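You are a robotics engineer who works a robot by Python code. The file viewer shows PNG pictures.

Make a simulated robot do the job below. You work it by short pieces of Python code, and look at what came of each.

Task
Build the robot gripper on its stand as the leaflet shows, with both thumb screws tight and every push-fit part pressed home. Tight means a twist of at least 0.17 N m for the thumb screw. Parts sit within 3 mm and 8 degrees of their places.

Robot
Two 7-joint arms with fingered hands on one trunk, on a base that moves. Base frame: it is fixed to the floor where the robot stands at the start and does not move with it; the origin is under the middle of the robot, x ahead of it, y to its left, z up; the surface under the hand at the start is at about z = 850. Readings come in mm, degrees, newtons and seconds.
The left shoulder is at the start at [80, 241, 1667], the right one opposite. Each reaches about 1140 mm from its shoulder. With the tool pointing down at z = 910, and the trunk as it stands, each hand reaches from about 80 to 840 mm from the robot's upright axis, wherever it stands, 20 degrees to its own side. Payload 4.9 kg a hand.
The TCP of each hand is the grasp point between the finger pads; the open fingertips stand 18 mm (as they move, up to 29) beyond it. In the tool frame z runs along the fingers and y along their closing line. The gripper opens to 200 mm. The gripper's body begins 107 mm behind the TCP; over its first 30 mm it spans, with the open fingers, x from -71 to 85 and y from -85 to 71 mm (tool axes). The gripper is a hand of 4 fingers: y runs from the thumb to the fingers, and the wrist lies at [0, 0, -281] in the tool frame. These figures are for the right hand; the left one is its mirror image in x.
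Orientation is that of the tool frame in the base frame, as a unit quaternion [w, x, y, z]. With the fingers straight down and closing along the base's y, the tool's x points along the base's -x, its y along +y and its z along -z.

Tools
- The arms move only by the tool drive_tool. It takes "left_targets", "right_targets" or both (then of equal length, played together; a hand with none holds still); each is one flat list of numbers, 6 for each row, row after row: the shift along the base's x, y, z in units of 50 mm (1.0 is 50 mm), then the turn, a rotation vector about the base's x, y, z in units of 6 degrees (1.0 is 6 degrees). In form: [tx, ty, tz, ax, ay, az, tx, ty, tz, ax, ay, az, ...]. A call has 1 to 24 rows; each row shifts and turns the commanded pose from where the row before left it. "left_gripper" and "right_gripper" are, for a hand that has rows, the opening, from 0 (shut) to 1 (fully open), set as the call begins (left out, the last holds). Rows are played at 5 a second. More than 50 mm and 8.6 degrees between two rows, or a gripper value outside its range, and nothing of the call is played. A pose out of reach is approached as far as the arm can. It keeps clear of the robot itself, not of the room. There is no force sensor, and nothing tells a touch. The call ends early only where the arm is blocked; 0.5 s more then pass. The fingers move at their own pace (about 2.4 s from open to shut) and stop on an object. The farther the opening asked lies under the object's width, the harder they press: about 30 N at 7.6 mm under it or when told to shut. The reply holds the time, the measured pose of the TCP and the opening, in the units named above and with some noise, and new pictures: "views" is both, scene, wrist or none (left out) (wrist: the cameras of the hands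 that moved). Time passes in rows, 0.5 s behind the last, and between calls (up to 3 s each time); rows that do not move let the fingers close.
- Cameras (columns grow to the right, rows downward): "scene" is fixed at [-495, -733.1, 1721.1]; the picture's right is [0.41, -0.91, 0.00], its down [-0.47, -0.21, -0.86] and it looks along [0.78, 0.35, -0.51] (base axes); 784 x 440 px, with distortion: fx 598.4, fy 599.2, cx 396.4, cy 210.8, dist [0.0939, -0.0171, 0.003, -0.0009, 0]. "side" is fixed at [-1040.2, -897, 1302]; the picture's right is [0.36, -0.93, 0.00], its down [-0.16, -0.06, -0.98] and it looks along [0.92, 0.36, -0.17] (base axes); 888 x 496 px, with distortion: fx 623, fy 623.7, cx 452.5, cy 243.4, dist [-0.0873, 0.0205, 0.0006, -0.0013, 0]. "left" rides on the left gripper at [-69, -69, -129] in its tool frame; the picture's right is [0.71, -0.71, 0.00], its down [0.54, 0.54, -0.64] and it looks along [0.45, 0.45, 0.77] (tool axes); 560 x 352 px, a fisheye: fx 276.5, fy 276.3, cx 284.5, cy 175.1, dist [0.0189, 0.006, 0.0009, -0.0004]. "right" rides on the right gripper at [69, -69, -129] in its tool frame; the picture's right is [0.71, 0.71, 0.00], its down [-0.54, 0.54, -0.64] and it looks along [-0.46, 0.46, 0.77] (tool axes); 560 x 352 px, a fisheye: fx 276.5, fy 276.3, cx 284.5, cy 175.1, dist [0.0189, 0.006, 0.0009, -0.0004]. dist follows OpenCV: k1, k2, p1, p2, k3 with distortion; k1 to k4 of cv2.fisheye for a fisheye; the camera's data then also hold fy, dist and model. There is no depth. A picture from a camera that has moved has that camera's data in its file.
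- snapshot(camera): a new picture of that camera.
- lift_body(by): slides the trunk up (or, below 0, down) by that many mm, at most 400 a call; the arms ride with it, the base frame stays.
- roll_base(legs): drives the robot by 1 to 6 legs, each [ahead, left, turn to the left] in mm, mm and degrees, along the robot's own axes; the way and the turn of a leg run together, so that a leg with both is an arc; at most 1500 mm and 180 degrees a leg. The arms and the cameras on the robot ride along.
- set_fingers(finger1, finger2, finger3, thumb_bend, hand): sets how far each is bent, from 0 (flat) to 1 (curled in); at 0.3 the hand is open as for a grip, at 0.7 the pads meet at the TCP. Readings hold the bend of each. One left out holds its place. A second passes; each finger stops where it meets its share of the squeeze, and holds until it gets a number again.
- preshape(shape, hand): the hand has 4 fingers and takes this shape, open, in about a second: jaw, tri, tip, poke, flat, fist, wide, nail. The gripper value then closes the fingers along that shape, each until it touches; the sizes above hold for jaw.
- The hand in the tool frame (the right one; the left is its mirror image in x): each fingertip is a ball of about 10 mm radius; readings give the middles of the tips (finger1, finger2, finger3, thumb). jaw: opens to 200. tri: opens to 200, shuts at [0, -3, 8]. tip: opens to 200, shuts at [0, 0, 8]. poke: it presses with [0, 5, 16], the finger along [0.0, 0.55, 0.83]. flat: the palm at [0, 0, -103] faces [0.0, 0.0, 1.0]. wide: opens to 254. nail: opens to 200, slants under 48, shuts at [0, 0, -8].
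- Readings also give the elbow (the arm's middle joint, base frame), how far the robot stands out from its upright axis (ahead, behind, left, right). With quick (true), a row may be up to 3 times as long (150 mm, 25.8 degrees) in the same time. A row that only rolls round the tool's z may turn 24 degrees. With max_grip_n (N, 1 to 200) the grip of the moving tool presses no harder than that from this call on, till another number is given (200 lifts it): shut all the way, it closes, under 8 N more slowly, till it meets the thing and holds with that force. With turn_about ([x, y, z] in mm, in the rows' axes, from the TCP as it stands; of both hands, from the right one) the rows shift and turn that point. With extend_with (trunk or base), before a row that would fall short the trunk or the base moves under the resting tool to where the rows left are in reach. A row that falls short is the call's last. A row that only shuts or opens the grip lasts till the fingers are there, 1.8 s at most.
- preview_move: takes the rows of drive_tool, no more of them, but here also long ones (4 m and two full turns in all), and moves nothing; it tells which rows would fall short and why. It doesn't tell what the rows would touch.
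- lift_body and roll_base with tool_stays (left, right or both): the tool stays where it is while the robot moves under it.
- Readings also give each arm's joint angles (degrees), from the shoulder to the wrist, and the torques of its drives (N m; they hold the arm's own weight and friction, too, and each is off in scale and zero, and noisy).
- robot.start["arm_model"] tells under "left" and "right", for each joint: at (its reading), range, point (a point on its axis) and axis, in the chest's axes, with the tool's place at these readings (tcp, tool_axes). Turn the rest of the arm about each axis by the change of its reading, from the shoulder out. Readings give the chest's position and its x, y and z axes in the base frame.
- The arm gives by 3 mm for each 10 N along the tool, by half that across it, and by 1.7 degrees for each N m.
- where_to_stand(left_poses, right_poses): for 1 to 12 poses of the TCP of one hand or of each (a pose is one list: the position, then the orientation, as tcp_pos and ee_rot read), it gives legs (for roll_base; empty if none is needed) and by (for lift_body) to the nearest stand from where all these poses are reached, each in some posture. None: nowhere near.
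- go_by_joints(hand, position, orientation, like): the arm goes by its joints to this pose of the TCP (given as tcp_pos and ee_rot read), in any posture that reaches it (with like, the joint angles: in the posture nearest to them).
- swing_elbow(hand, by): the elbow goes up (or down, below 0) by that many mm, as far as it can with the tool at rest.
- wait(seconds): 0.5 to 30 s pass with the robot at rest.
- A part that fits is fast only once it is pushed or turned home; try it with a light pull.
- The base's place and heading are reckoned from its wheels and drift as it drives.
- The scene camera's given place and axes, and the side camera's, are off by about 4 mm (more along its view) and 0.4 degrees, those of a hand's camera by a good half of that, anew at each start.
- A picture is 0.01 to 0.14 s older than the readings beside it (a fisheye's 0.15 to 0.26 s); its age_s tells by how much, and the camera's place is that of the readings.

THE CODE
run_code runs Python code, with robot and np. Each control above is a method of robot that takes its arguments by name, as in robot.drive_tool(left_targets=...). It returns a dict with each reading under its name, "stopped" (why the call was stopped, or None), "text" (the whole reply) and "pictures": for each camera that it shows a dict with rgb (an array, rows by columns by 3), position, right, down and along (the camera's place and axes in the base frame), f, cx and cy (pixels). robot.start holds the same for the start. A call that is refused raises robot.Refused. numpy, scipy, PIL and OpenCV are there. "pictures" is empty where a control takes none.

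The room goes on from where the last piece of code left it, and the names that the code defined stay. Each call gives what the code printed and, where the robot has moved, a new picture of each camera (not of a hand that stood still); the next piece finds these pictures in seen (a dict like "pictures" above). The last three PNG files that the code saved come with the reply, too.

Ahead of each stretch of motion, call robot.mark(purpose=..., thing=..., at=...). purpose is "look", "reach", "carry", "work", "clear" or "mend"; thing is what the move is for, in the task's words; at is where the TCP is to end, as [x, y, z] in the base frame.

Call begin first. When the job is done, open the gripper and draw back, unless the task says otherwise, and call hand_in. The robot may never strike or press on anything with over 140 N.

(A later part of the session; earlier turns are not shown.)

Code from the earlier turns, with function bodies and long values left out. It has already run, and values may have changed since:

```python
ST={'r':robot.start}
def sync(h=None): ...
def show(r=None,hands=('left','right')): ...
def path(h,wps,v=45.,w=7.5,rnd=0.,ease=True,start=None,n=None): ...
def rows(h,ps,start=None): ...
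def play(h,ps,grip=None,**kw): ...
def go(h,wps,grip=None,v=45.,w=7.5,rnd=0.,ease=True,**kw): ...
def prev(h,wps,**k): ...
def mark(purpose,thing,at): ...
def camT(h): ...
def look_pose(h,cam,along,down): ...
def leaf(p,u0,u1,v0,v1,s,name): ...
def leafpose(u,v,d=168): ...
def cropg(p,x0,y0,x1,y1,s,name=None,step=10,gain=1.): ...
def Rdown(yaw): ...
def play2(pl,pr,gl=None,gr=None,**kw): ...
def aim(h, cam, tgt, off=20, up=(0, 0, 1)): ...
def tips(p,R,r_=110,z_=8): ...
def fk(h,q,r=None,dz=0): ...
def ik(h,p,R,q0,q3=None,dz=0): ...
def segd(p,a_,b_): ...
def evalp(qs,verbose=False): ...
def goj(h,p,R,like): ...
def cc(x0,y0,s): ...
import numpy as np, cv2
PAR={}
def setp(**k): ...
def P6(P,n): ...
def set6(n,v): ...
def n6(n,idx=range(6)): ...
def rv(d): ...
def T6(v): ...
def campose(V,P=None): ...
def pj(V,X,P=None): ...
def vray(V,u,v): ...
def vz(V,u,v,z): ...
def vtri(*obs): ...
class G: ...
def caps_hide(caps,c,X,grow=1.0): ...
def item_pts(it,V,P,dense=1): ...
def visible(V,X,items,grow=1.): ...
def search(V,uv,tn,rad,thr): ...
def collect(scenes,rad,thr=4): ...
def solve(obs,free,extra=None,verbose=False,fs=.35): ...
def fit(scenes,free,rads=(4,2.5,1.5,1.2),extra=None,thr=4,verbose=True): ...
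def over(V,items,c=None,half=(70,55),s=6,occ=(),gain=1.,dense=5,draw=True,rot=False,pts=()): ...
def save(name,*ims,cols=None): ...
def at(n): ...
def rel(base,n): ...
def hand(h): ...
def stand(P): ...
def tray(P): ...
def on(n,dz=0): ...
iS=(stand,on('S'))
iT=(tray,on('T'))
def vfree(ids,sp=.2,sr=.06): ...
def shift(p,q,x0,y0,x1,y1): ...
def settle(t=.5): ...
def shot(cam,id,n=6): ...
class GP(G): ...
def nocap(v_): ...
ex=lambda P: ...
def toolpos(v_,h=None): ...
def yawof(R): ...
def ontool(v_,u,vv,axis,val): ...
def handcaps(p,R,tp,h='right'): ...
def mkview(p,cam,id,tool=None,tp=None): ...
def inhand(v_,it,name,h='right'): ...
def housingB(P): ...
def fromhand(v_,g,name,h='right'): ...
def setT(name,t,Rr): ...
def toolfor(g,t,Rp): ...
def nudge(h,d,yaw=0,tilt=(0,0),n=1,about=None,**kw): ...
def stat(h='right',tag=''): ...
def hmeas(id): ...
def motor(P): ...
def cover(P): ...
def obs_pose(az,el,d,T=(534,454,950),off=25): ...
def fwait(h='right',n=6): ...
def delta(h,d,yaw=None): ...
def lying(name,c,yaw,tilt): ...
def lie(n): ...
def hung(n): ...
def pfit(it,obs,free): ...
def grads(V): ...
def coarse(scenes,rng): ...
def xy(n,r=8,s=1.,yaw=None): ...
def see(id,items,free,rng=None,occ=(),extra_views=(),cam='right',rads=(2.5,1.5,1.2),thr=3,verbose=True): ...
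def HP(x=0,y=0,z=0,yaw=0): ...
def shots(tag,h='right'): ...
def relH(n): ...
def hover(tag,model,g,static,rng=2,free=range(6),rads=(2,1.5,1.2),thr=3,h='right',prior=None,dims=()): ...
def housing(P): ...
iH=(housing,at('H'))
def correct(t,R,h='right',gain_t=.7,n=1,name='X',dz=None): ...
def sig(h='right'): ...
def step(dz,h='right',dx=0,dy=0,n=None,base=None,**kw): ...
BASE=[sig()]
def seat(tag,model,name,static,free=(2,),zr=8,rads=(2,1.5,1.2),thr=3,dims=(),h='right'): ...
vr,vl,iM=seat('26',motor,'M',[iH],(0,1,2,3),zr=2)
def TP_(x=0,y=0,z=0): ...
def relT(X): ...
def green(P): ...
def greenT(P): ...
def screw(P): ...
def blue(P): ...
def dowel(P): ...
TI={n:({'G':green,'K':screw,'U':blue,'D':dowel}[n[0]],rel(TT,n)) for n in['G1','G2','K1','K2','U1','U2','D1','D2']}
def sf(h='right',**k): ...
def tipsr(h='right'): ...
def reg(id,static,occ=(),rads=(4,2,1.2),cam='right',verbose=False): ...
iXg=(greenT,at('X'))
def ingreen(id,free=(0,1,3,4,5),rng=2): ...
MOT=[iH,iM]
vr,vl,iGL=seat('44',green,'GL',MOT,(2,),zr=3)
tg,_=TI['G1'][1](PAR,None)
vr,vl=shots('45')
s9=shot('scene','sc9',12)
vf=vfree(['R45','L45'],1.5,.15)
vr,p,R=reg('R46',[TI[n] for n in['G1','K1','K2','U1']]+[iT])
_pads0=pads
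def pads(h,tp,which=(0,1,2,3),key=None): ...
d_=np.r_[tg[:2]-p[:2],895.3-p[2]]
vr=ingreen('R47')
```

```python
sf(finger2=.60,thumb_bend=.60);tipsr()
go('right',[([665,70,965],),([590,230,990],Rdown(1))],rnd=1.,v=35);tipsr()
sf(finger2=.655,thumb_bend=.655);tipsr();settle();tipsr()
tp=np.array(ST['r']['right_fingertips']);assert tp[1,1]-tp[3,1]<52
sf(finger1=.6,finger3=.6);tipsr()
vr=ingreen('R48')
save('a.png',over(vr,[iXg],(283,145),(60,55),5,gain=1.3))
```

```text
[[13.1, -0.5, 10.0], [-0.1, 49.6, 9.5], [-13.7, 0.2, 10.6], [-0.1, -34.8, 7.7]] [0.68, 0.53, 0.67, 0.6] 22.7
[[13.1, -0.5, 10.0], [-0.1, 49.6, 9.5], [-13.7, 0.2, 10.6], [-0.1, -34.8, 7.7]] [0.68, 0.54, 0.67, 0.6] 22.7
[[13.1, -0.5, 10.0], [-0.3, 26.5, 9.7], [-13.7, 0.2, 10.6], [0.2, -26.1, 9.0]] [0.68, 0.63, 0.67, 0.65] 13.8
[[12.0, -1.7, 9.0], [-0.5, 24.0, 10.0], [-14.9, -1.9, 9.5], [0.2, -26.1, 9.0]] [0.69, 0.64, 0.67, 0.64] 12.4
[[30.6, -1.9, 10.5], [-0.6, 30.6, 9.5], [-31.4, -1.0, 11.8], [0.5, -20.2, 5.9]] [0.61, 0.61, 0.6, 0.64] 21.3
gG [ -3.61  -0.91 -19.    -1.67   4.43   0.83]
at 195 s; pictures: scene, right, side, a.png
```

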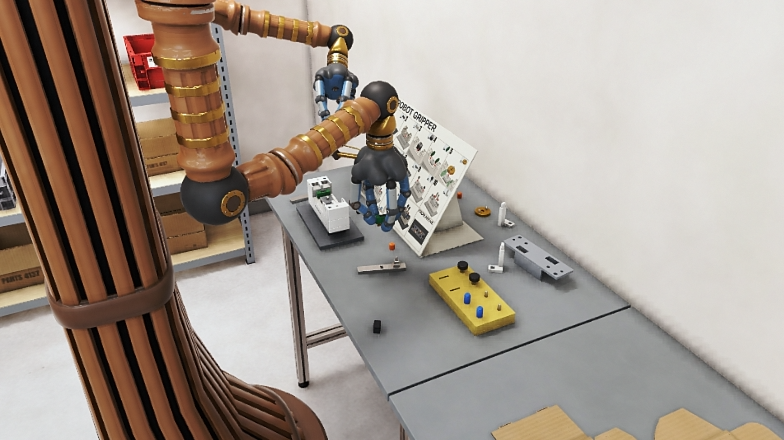

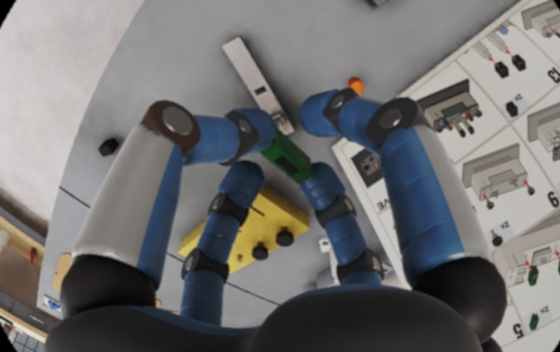

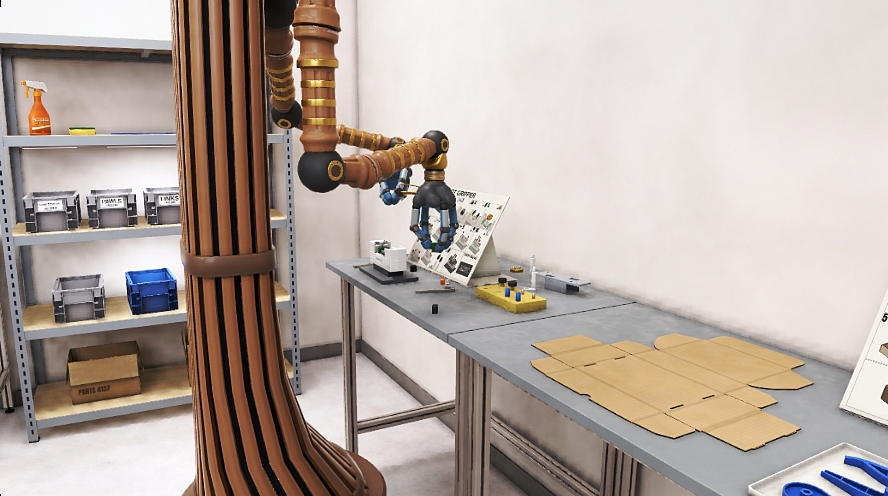

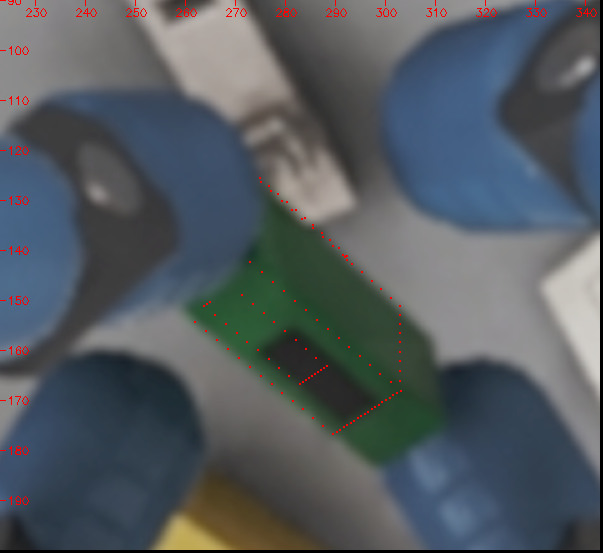

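```python
for i in range(3):
    sf(finger1=0.,finger3=0.);settle();tipsr()
    tp=np.array(ST['r']['right_fingertips'])
    if min(tp[0,0],-tp[2,0])>138: break
vr=shot('right','R49');s9=shot('scene','sc9');d9=shot('side','sd9')
set6('gG',[4,-1,-19,-2,3,0]);fromhand(vr,'gG','X');coarse([(vr,[iXg])],xy('X',5,1,(8,4)))
fit([(vr,[iXg]),(s9,[iXg]),(d9,[iXg])],n6('X'),rads=(2.5,1.5,1.2),thr=3);inhand(vr,iXg,'gG')
save('a.png',over(vr,[iXg],(283,145),(60,50),6,gain=1.3),over(s9,[iXg],None,(22,18),10),over(d9,[iXg],None,(22,18),10))
```

```text
[[92.4, 0.2, 13.0], [-5.1, 27.8, 9.7], [-92.8, 0.6, 13.3], [-0.4, -21.3, 6.9]] [0.37, 0.62, 0.36, 0.64] 79.4
[[136.9, -0.5, -7.0], [-5.7, 27.2, 9.8], [-137.8, 0.6, -8.1], [0.0, -22.2, 6.5]] [0.12, 0.62, 0.11, 0.64] 123.9
[[140.2, 0.7, -10.1], [-7.7, 25.6, 8.1], [-140.2, 0.1, -9.3], [0.2, -23.0, 8.8]] [0.0, 0.63, 0.01, 0.65] 128.2
X.0=591.73(0.21) X.1=224.61(0.19) X.2=970.95(0.24) X.3=-12.13(0.89) X.4=0.04(0.95) X.5=-1.06(0.73)
R49:22/0.35 sc9:42/0.34 sd9:46/0.31
gG [  1.61  -4.61 -19.01 -13.17   0.18  -1.1 ]
at 200 s; pictures: scene, right, side, a.png
```

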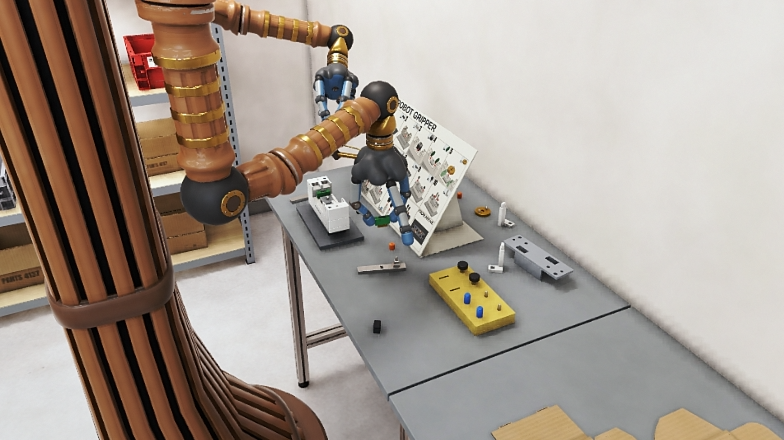

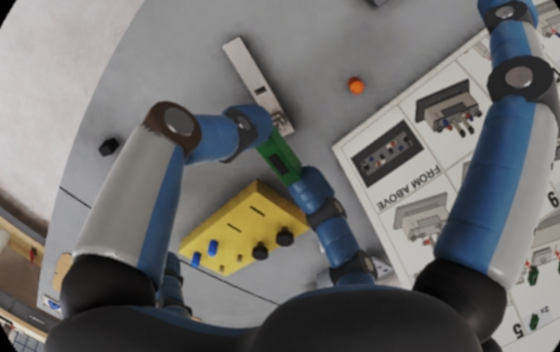

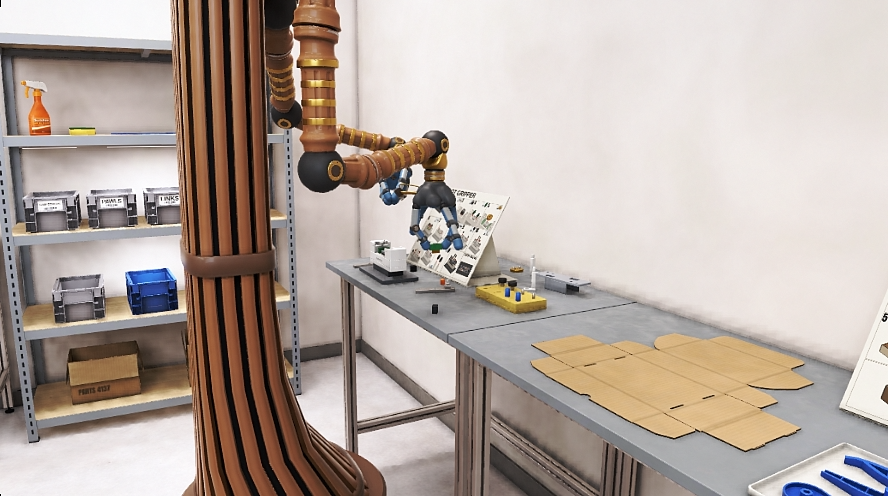

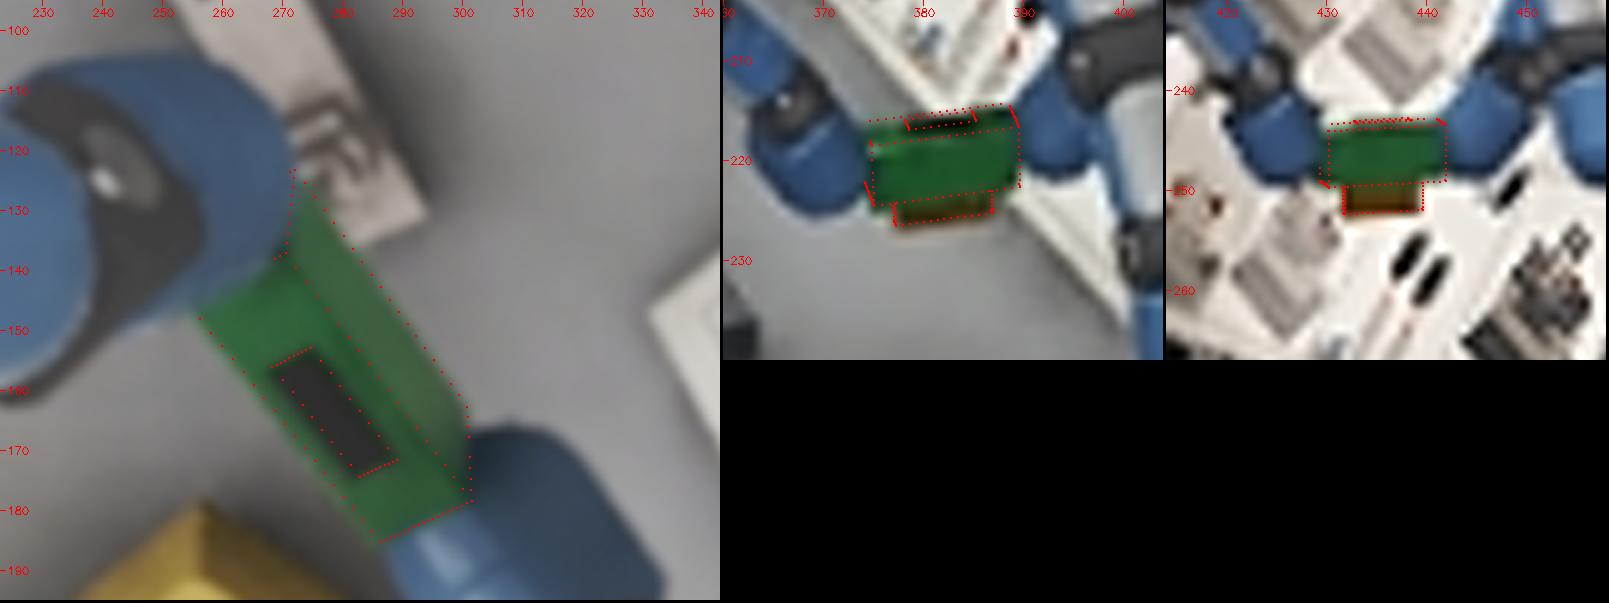

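```python
sf(finger2=.646,thumb_bend=.646);settle();tipsr()
vr=ingreen('R50',rng=3)
pg,Rg=toolfor('gG',*HP(0,-33.95,PAR['hf']+9+3.5));print(pg,yawof(Rg))
go('right',[([540,400,1000],Rg),(pg+[0,2,40],),(pg+[0,1,0],)],rnd=.8,v=30);settle();stat();tipsr()
ST2=[iH,iM,iGL]
vr,vl,it=hover('51',greenT,'gG',ST2,prior={2:1.,4:2,5:2},rng=3)
save('a.png',over(vr,[it]+ST2,(283,135),(75,65),5,gain=1.5),over(vl,[it]+ST2,HP(0,-30,50)[0],(30,25),12,rot=True,gain=1.5))
```

```text
[[140.2, 0.7, -10.1], [0.4, 27.0, 8.7], [-140.2, 0.1, -9.3], [-0.2, -24.6, 8.1]] [0.0, 0.63, 0.01, 0.64] 128.4
gG [  2.97  -3.62 -19.01  -8.98   4.64  -2.11]
[530.7  424.98 950.49] 8.242650252433902
 t 204.3 cmd [530.7  425.98 950.49] err [-0.12  2.39 -1.09] rot [-0.2 -0.1 -0.1] gap 128.5 tq [ 0.19 19.84  2.71  7.4  -0.25 -0.34 -0.25]
[[140.2, 0.7, -10.1], [0.8, 26.5, 9.0], [-140.2, 0.1, -9.3], [0.3, -24.5, 6.8]] [0.0, 0.63, 0.01, 0.64] 128.5
v_R51.0=-0.68(0.23) v_R51.1=-1.24(0.31) v_R51.2=-0.28(0.17) v_R51.3=0.01(0.09) v_R51.4=-0.10(0.08) v_R51.5=0.13(0.06) v_L51.0=1.04(0.66) v_L51.1=-0.09(0.55) v_L51.2=-0.65(0.66) v_L51.3=-0.15(0.07) v_L51.4=0.05(0.12) v_L51.5=-0.01(0.09) X.0=531.03(0.37) X.1=424.41(0.60) X.2=930.96(0.26) X.3=-8.36(3.95) X.4=0.39(1.70) X.5=1.96(1.15)
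R51:141/0.25 R51:35/0.28 R51:37/0.26 R51:10/0.48 L51:117/0.21 L51:32/0.40 L51:6/0.39 L51:24/0.41
gG [  1.21  -0.97 -18.24 -16.62   5.51  -0.19]
rel to housing [ -2.71 -29.78  46.89  -7.71   0.37   1.97]
at 204 s; pictures: scene, right, side, a.png
```

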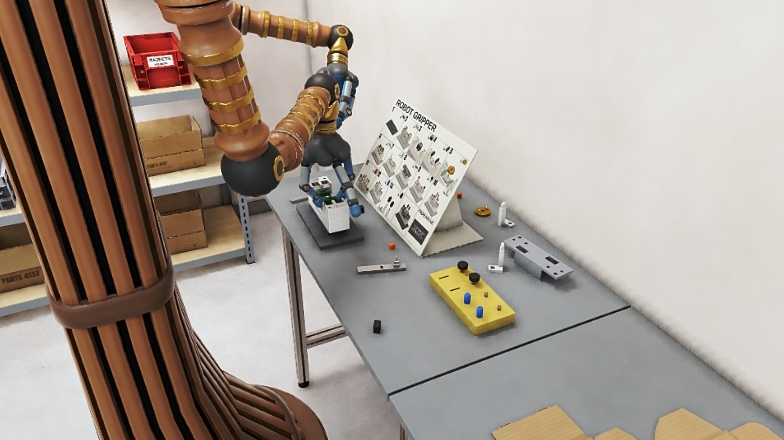

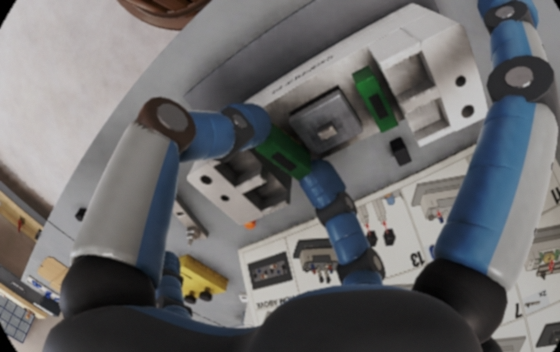

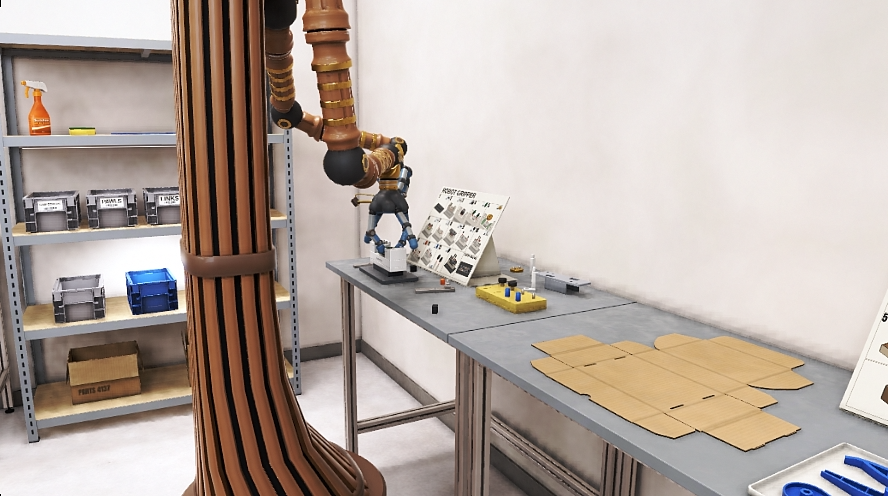

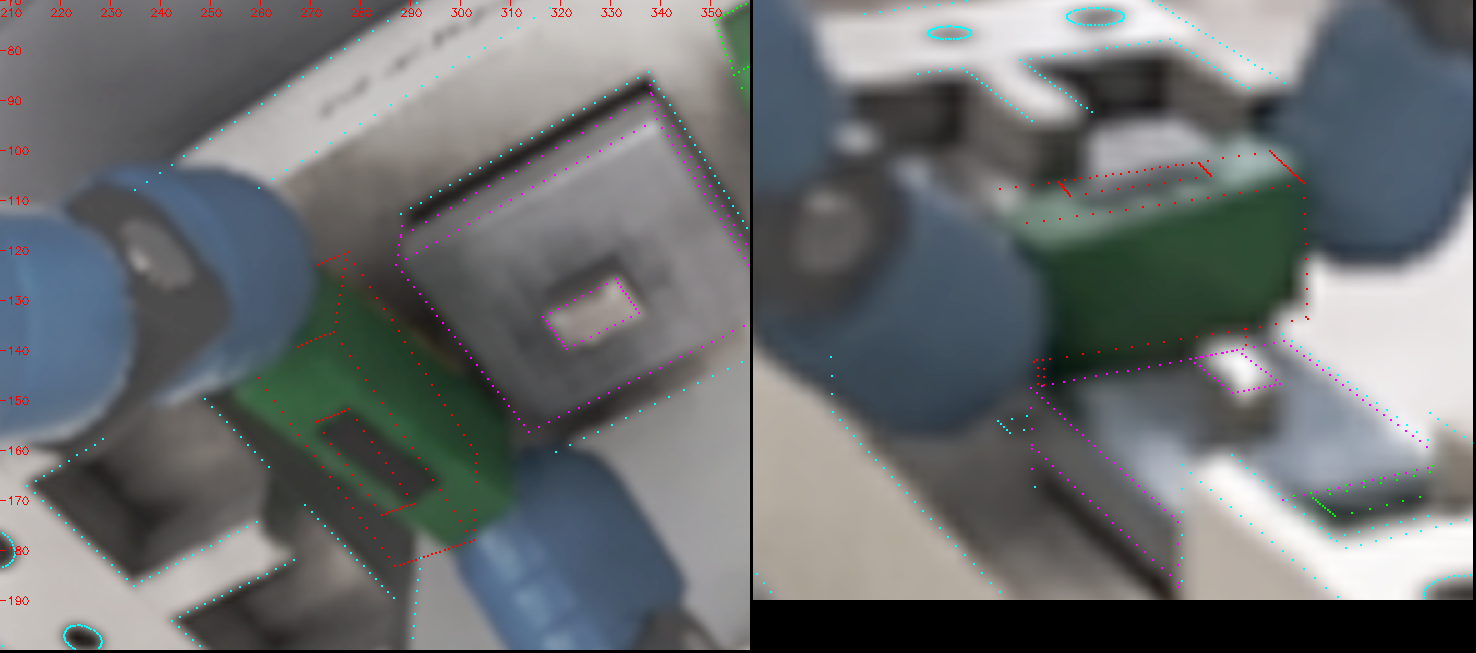

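```python
import inspect
set6('gG',[1.5,-1,-19,-1,0,0])
vr,vl,it=hover('52',greenT,'gG',ST2,rng=2,prior={3:3,4:3,5:3})
save('a.png',over(vr,[it]+ST2,half=(60,45),s=7),over(vl,[it]+ST2,half=(60,45),s=7,rot=True),over(vr,[it]+ST2,half=(60,45),s=7,draw=False),over(vl,[it]+ST2,half=(60,45),s=7,rot=True,draw=False),cols=2)
tipsr();stat()
```

```text
v_R52.0=-0.63(0.23) v_R52.1=-1.23(0.31) v_R52.2=-0.28(0.17) v_R52.3=0.00(0.09) v_R52.4=-0.08(0.08) v_R52.5=0.13(0.06) v_L52.0=1.06(0.67) v_L52.1=-0.09(0.55) v_L52.2=-0.66(0.66) v_L52.3=-0.16(0.07) v_L52.4=0.05(0.12) v_L52.5=-0.01(0.09) X.0=531.49(0.30) X.1=424.47(0.55) X.2=931.10(0.25) X.3=8.69(1.40) X.4=-4.09(1.81) X.5=1.83(1.14)
R52:143/0.24 R52:35/0.29 R52:37/0.18 R52:20/0.33 L52:117/0.22 L52:32/0.38 L52:6/0.38 L52:24/0.33
gG [  1.67  -0.99 -18.08   0.38   1.06   0.31]
rel to housing [ -2.25 -29.71  47.03   9.35  -4.12   1.78]
[[140.2, 0.7, -10.1], [0.8, 26.5, 9.0], [-140.2, 0.1, -9.3], [0.3, -24.5, 6.8]] [0.0, 0.63, 0.01, 0.64] 128.5
 t 204.3 cmd [530.7  425.98 950.49] err [-0.12  2.39 -1.09] rot [-0.2 -0.1 -0.1] gap 128.5 tq [ 0.19 19.84  2.71  7.4  -0.25 -0.34 -0.25]
at 204 s; pictures: a.png
```

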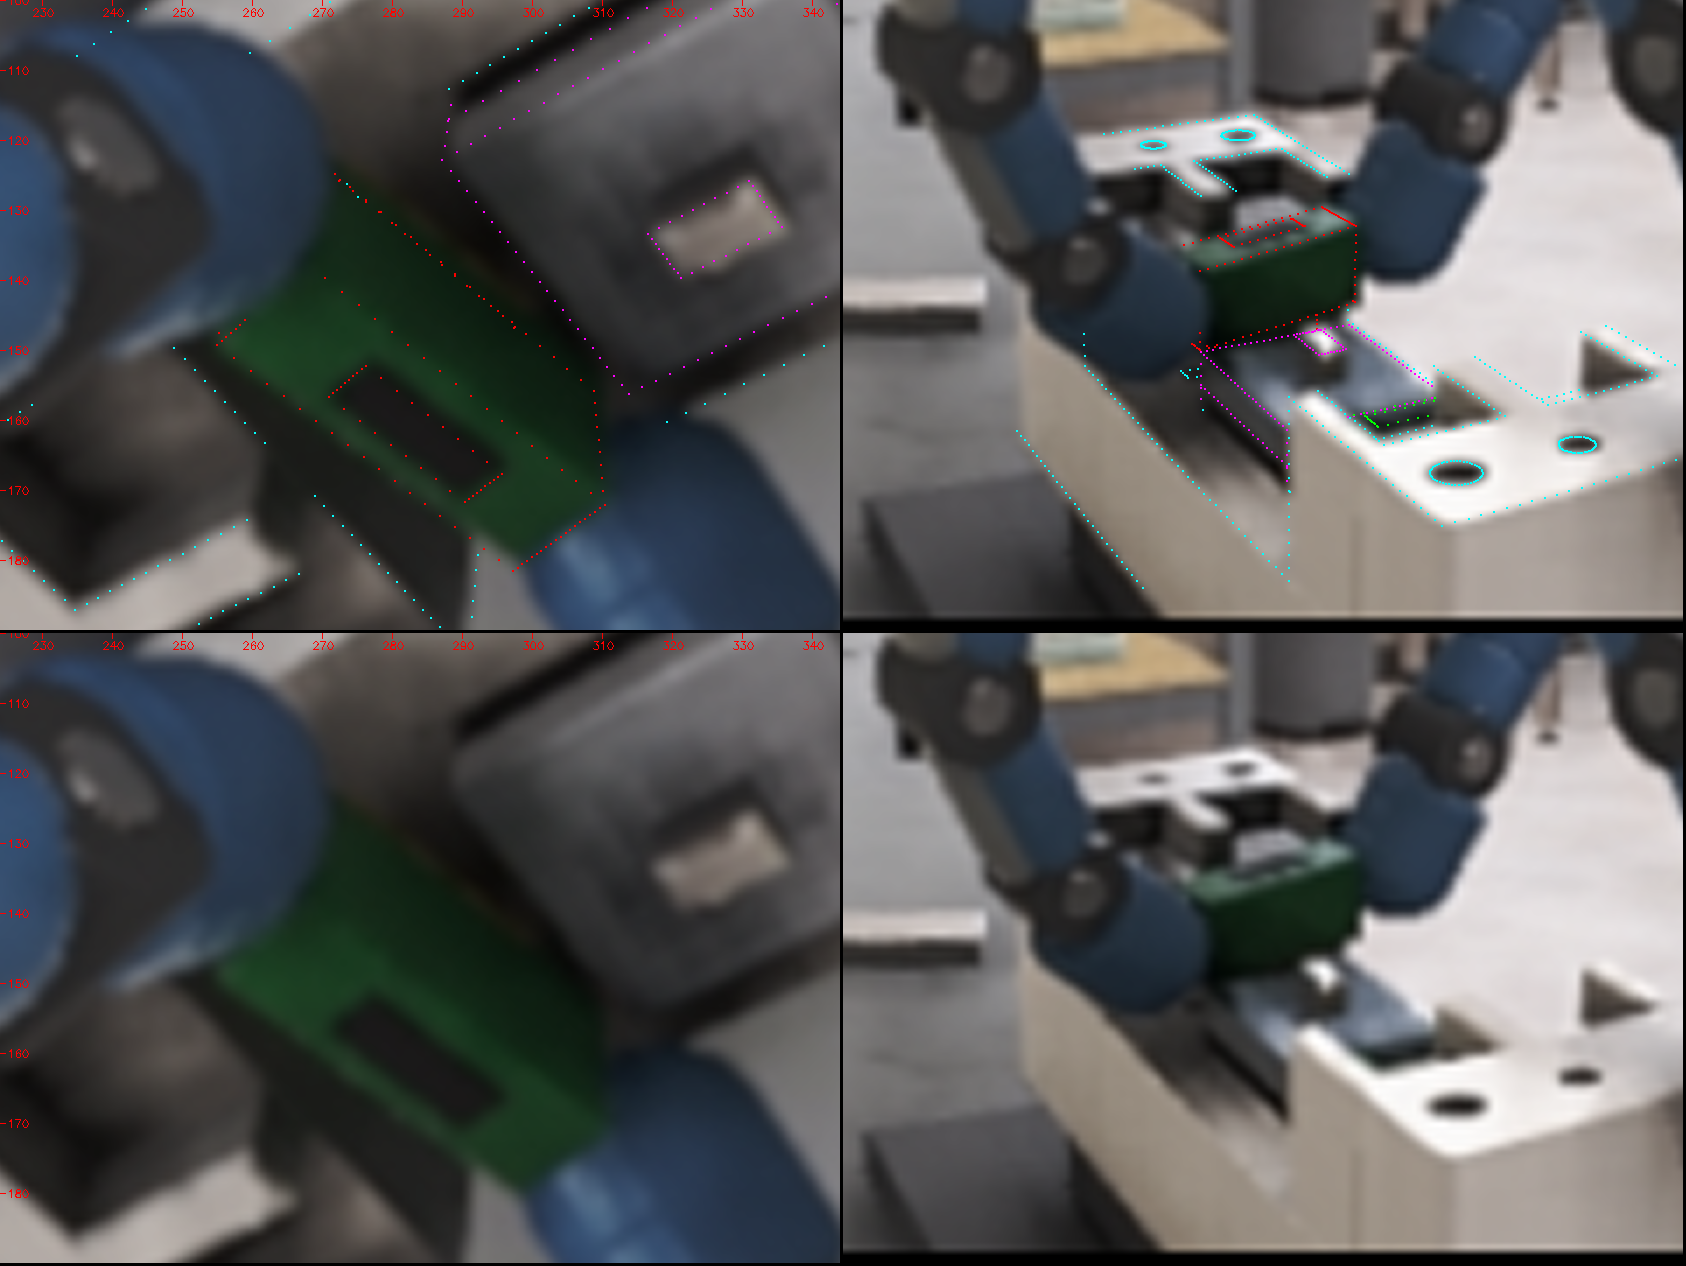

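```python
t,R=HP(0,-33.95,PAR['hf']+9+1.8)
mark('carry','green board',t+[0,0,19])
wp=correct(t,R,gain_t=.9)
play('right',path('right',[wp],n=3,ease=False));settle()
vr,vl,it=hover('53',greenT,'gG',ST2,rng=1.5,prior={3:3,4:3,5:3})
save('a.png',over(vr,[it]+ST2,half=(60,45),s=7),over(vl,[it]+ST2,half=(60,45),s=7,rot=True),over(vr,[it]+ST2,half=(60,45),s=7,draw=False),over(vl,[it]+ST2,half=(60,45),s=7,rot=True,draw=False),cols=2)
tipsr();stat()
```

```text
corr [ 2.2  -4.26 -1.06] [ 3.94 -2.16 -9.34]
v_R53.0=-0.26(0.24) v_R53.1=-0.35(0.30) v_R53.2=-0.61(0.17) v_R53.3=0.05(0.09) v_R53.4=-0.10(0.08) v_R53.5=-0.02(0.06) v_L53.0=1.08(0.69) v_L53.1=0.02(0.61) v_L53.2=-0.83(0.69) v_L53.3=-0.16(0.08) v_L53.4=0.09(0.13) v_L53.5=-0.01(0.09) X.0=533.11(0.32) X.1=421.28(0.50) X.2=930.41(0.25) X.3=-0.78(1.22) X.4=0.29(1.78) X.5=0.22(1.08)
R53:141/0.28 R53:37/0.38 R53:38/0.26 R53:17/0.25 L53:107/0.21 L53:32/0.43 L53:6/0.34 L53:31/0.44
gG [  1.14  -0.54 -17.39   0.24   1.76   0.36]
rel to housing [ -0.6  -32.89  46.34  -0.13   0.29   0.22]
[[140.2, 0.7, -10.1], [0.8, 26.5, 9.0], [-140.2, 0.1, -9.3], [0.3, -24.5, 6.8]] [0.0, 0.63, 0.01, 0.64] 128.5
 t 205.8 cmd [532.4  420.68 949.45] err [-0.94  1.51 -0.15] rot [-0.2 -0.2 -0. ] gap 128.5 tq [ 0.91 17.24  2.42  7.36 -0.37 -0.11 -0.3 ]
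at 206 s; pictures: scene, right, side, a.png
```

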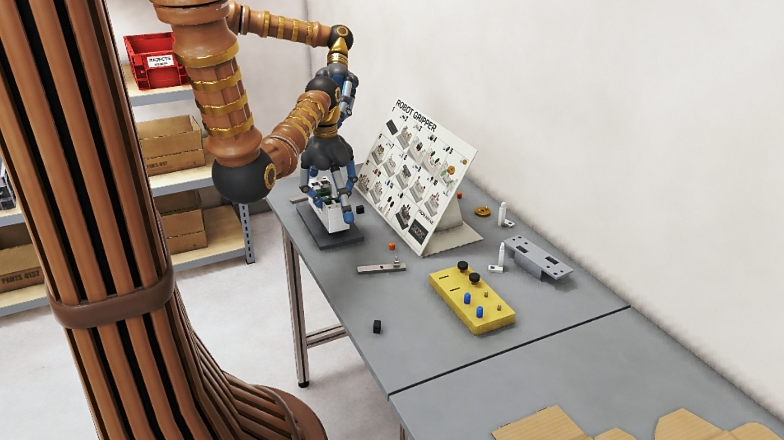

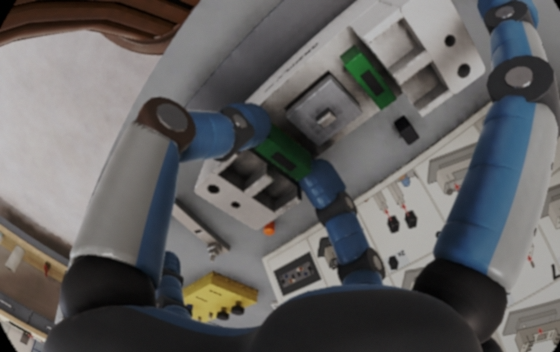

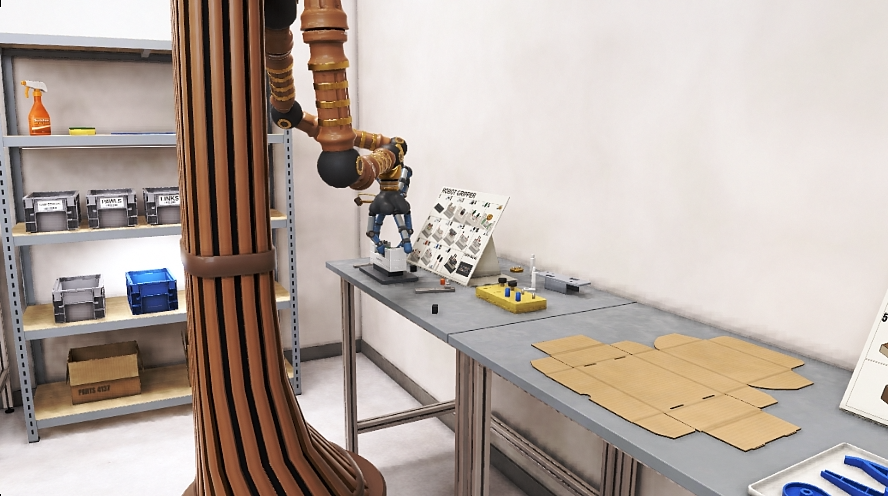

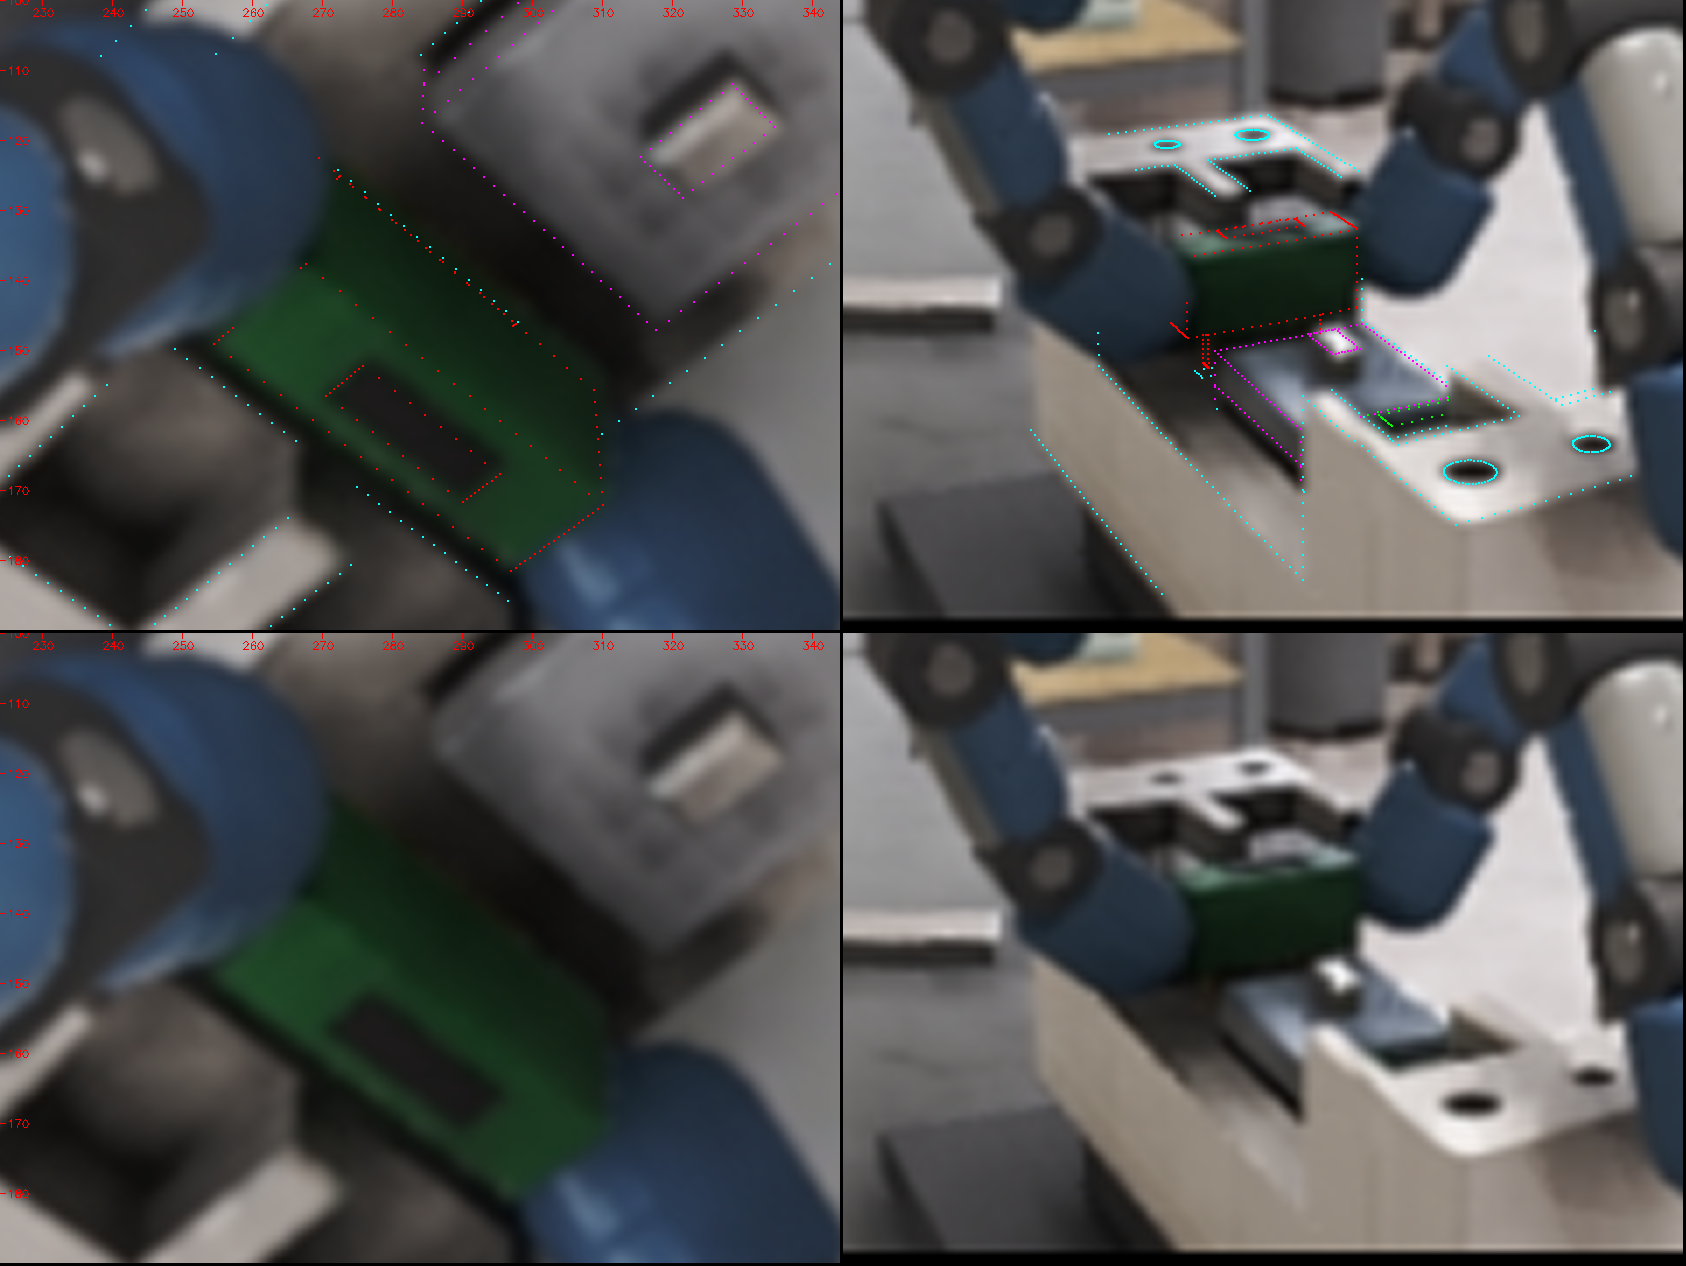

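```python
BASE[0]=sig()
step(-1.,dx=.5,dy=-.8,n=1)
for i in range(4):
    y_,F=step(-2.5)
    if y_>3.2: break
settle();tipsr();stat()
vr,vl,it=hover('54',greenT,'gG',ST2,rng=1.5,prior={3:3,4:3,5:3})
save('a.png',over(vr,[it]+ST2,half=(60,45),s=7),over(vl,[it]+ST2,half=(60,45),s=7,rot=True),over(vr,[it]+ST2,half=(60,45),s=7,draw=False),over(vl,[it]+ST2,half=(60,45),s=7,rot=True,draw=False),cols=2)
```

```text
cmdz 948.5 z 949.2 yield 0.9 F 2.1 gap 128.5 xyerr [-0.16  2.34] tips [ 0.8 26.5  9. ] [  0.3 -24.5   6.8]
cmdz 946.0 z 946.4 yield 0.6 F 0.1 gap 129.3 xyerr [-0.98  1.91] tips [-3.  22.6  8.6] [ -0.3 -26.8  11.2]
cmdz 943.5 z 943.5 yield 0.2 F 0.2 gap 128.4 xyerr [-1.38  2.23] tips [ 0.1 25.9  8.1] [  0.2 -24.3   8.3]
cmdz 941.0 z 941.4 yield 0.6 F -0.1 gap 128.9 xyerr [-0.77  1.04] tips [ 0.5 23.7  9.2] [  0.  -26.1   8.9]
cmdz 938.5 z 939.7 yield 1.4 F 0.4 gap 128.5 xyerr [-0.38 -0.2 ] tips [-0.1 26.8  8.5] [  0.4 -24.    7. ]
[[140.2, 0.7, -10.1], [0.7, 21.3, 9.3], [-140.2, 0.1, -9.3], [-0.3, -28.2, 10.0]] [0.0, 0.65, 0.01, 0.64] 129.5
 t 209.8 cmd [532.9  419.88 938.45] err [-0.52 -0.19  1.45] rot [-0.2 -0.  -0. ] gap 129.5 tq [ 0.43 16.26  2.46  6.95 -0.23 -0.1  -0.29]
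v_R54.0=-0.18(0.22) v_R54.1=-1.10(0.28) v_R54.2=0.81(0.16) v_R54.3=0.12(0.09) v_R54.4=-0.16(0.08) v_R54.5=-0.05(0.06) v_L54.0=1.15(0.70) v_L54.1=0.27(0.65) v_L54.2=-0.40(0.73) v_L54.3=-0.12(0.08) v_L54.4=0.08(0.13) v_L54.5=0.02(0.09) X.0=533.93(1.00) X.1=416.89(0.69) X.2=918.63(0.94) X.3=-1.82(2.33) X.4=1.40(2.20) X.5=-0.25(2.79)
R54:132/0.29 R54:36/0.27 R54:38/0.21 R54:8/0.22 L54:97/0.23 L54:32/0.33 L54:5/0.28 L54:3/0.14
gG [  1.11  -3.24 -20.16  -0.8    2.78   0.02]
rel to housing [  0.28 -37.27  34.56  -1.17   1.41  -0.24]
at 210 s; pictures: scene, right, side, a.png
```

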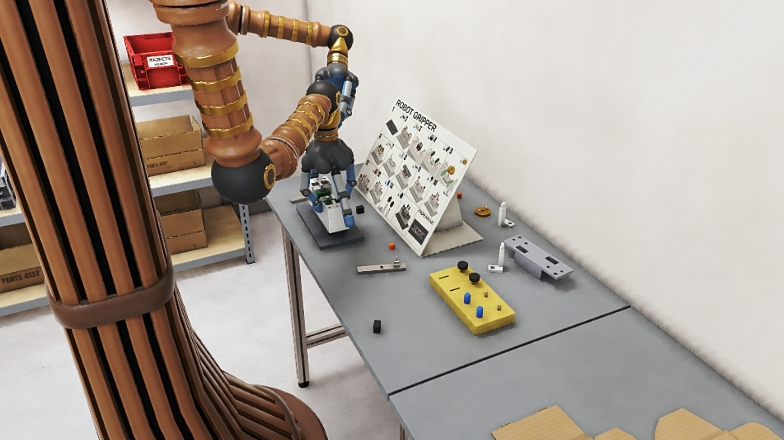

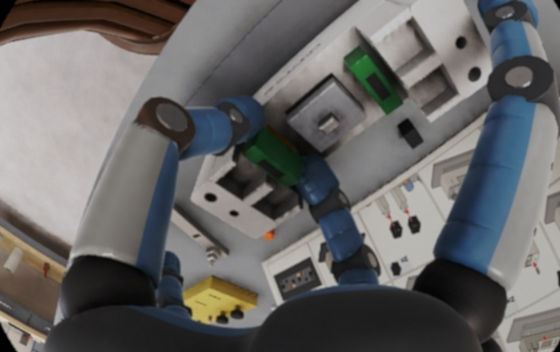

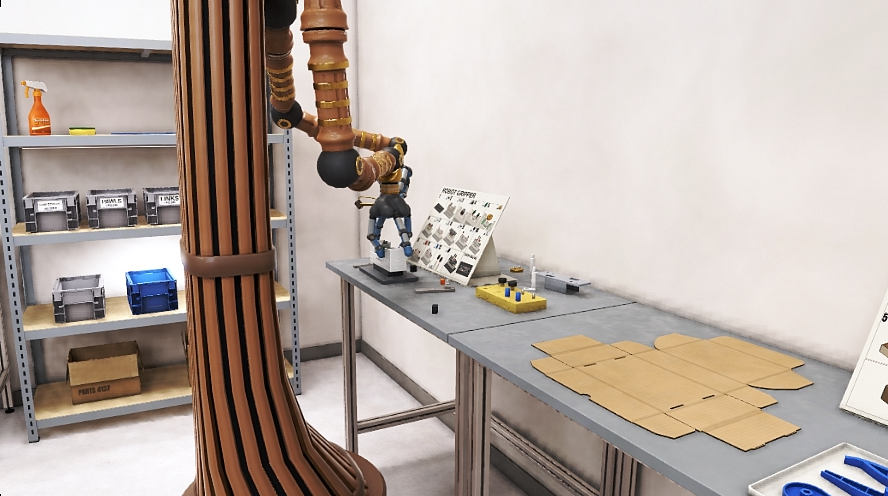

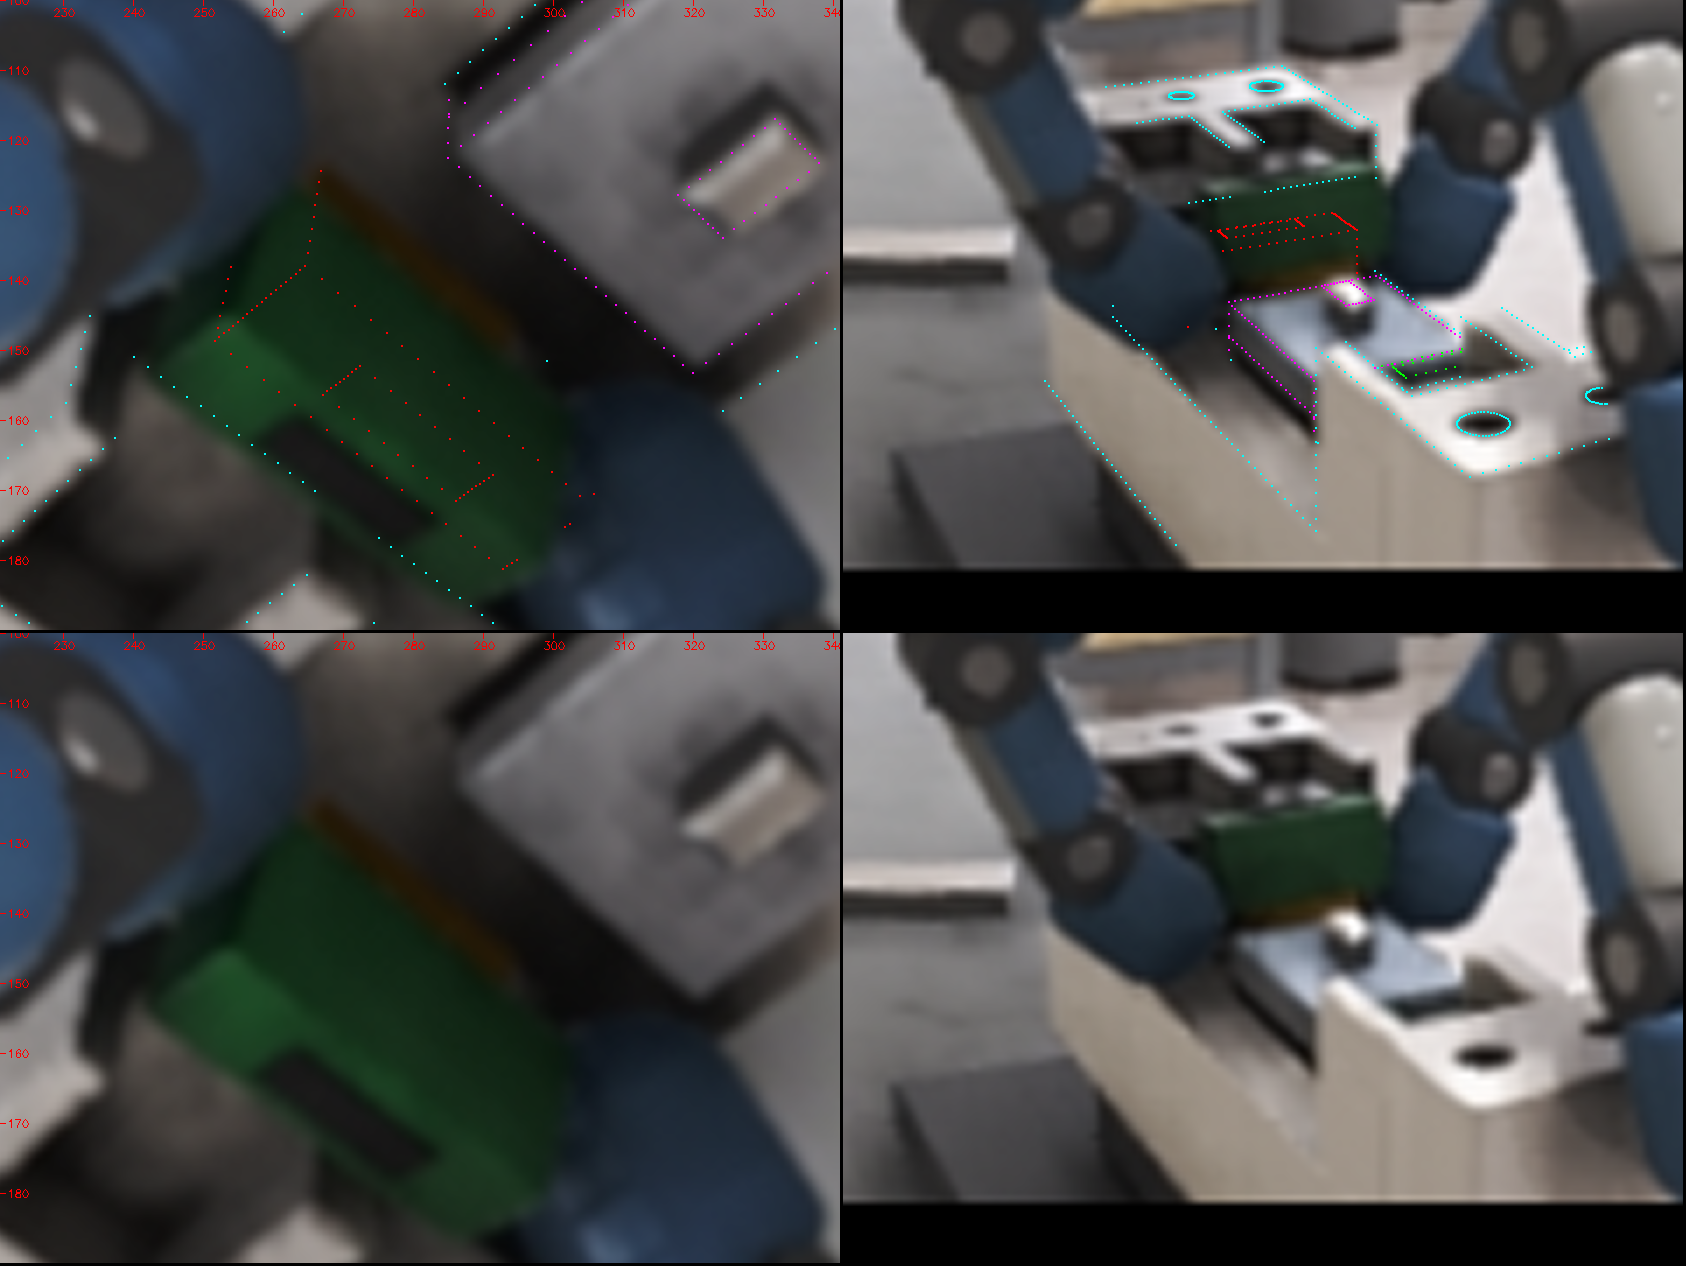

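```python
t,R=HP(0,-37,44);setT('X',t,R@rv([20,0,0]))
it=(greenT,at('X'))
coarse([(vr,[it],ST2),(vl,[it],ST2)],{'X.0':(3,1),'X.1':(4,1),'X.2':(3,1),'X.4':(12,4)})
fit([(vr,ST2+[it]),(vl,ST2+[it])],n6('X'),rads=(2.5,1.5,1.2),thr=2.5)
print(relH('X'));inhand(vr,it,'gG')
t,R=T6(relH('X'));print('tab tip',t+R@[0,0,-9],t+R@[11.7,0,-9],t+R@[-11.7,0,-9])
save('a.png',over(vr,[it]+ST2,half=(60,45),s=7,gain=1.6),over(vl,[it]+ST2,half=(60,45),s=7,rot=True),over(vr,[it]+ST2,half=(60,45),s=7,draw=False,gain=2),over(vl,[it]+ST2,half=(60,45),s=7,rot=True,draw=False,gain=1.5),cols=2)
print(ST['r']['text'])
```

```text
X.0=529.10(0.24) X.1=420.27(0.28) X.2=929.58(0.21) X.3=0.73(1.53) X.4=14.88(1.14) X.5=-2.17(0.56)
R54:132/0.28 R54:37/0.28 R54:38/0.21 R54:33/0.29 L54:95/0.23 L54:32/0.33 L54:5/0.28 L54:34/0.39
[ -4.6  -33.94  45.51   1.39  14.91  -2.  ]
gG [-3.74 -0.21 -9.12  1.7  16.29 -1.66]
tab tip [ -4.29 -31.63  36.81] [  7.4  -31.41  37.29] [-15.97 -31.85  36.34]
time_s: 209.8
left_tcp_pos: [854.2, 67.9, 1084.7]
left_ee_rot: [-0.448, -0.498, 0.737, 0.088]
left_finger_gap: 0.0
left_shape: jaw
left_bend: [0.69, 0.7, 0.69, 0.7]
left_fingertips: [[-10.1, 1.4, 9.2], [0.0, 8.7, 8.4], [10.5, 0.9, 9.0], [-0.2, -7.5, 7.8]]
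left_joint angles: [-100.1, -49.9, 77.8, 83.6, 102.4, -92.8, -153.7]
left_joint torques: [1.18, -21.48, 9.08, 7.52, 1.48, -0.62, 0.19]
left_elbow: [797.6, 453.5, 1372.2]
right_tcp_pos: [677.6, -20.7, 939.9]
right_ee_rot: [0.006, 0.91, 0.414, -0.011]
right_finger_gap: 129.5
right_shape: fingers
right_bend: [0.0, 0.65, 0.01, 0.64]
right_fingertips: [[140.2, 0.7, -10.1], [0.7, 21.3, 9.3], [-140.2, 0.1, -9.3], [-0.3, -28.2, 10.0]]
right_joint angles: [-27.7, 3.9, -23.9, 92.0, 0.5, -96.3, 52.2]
right_joint torques: [0.43, 16.26, 2.46, 6.95, -0.23, -0.1, -0.29]
right_elbow: [270.3, -92.6, 1226.4]
trunk travel left (down, up): [-685.0, 155.0]
robot x, y, heading: [295.6, 140.4, -40.3]
stands out: [626.0, 300.0, 656.0, 343.0]
chest position: [301.9, 140.6, 1667.9]
chest axes: [[0.761, -0.6487, -0.0027], [0.6487, 0.761, -0.0023], [0.0035, 0.0, 1.0]]
at 210 s; pictures: a.png
```

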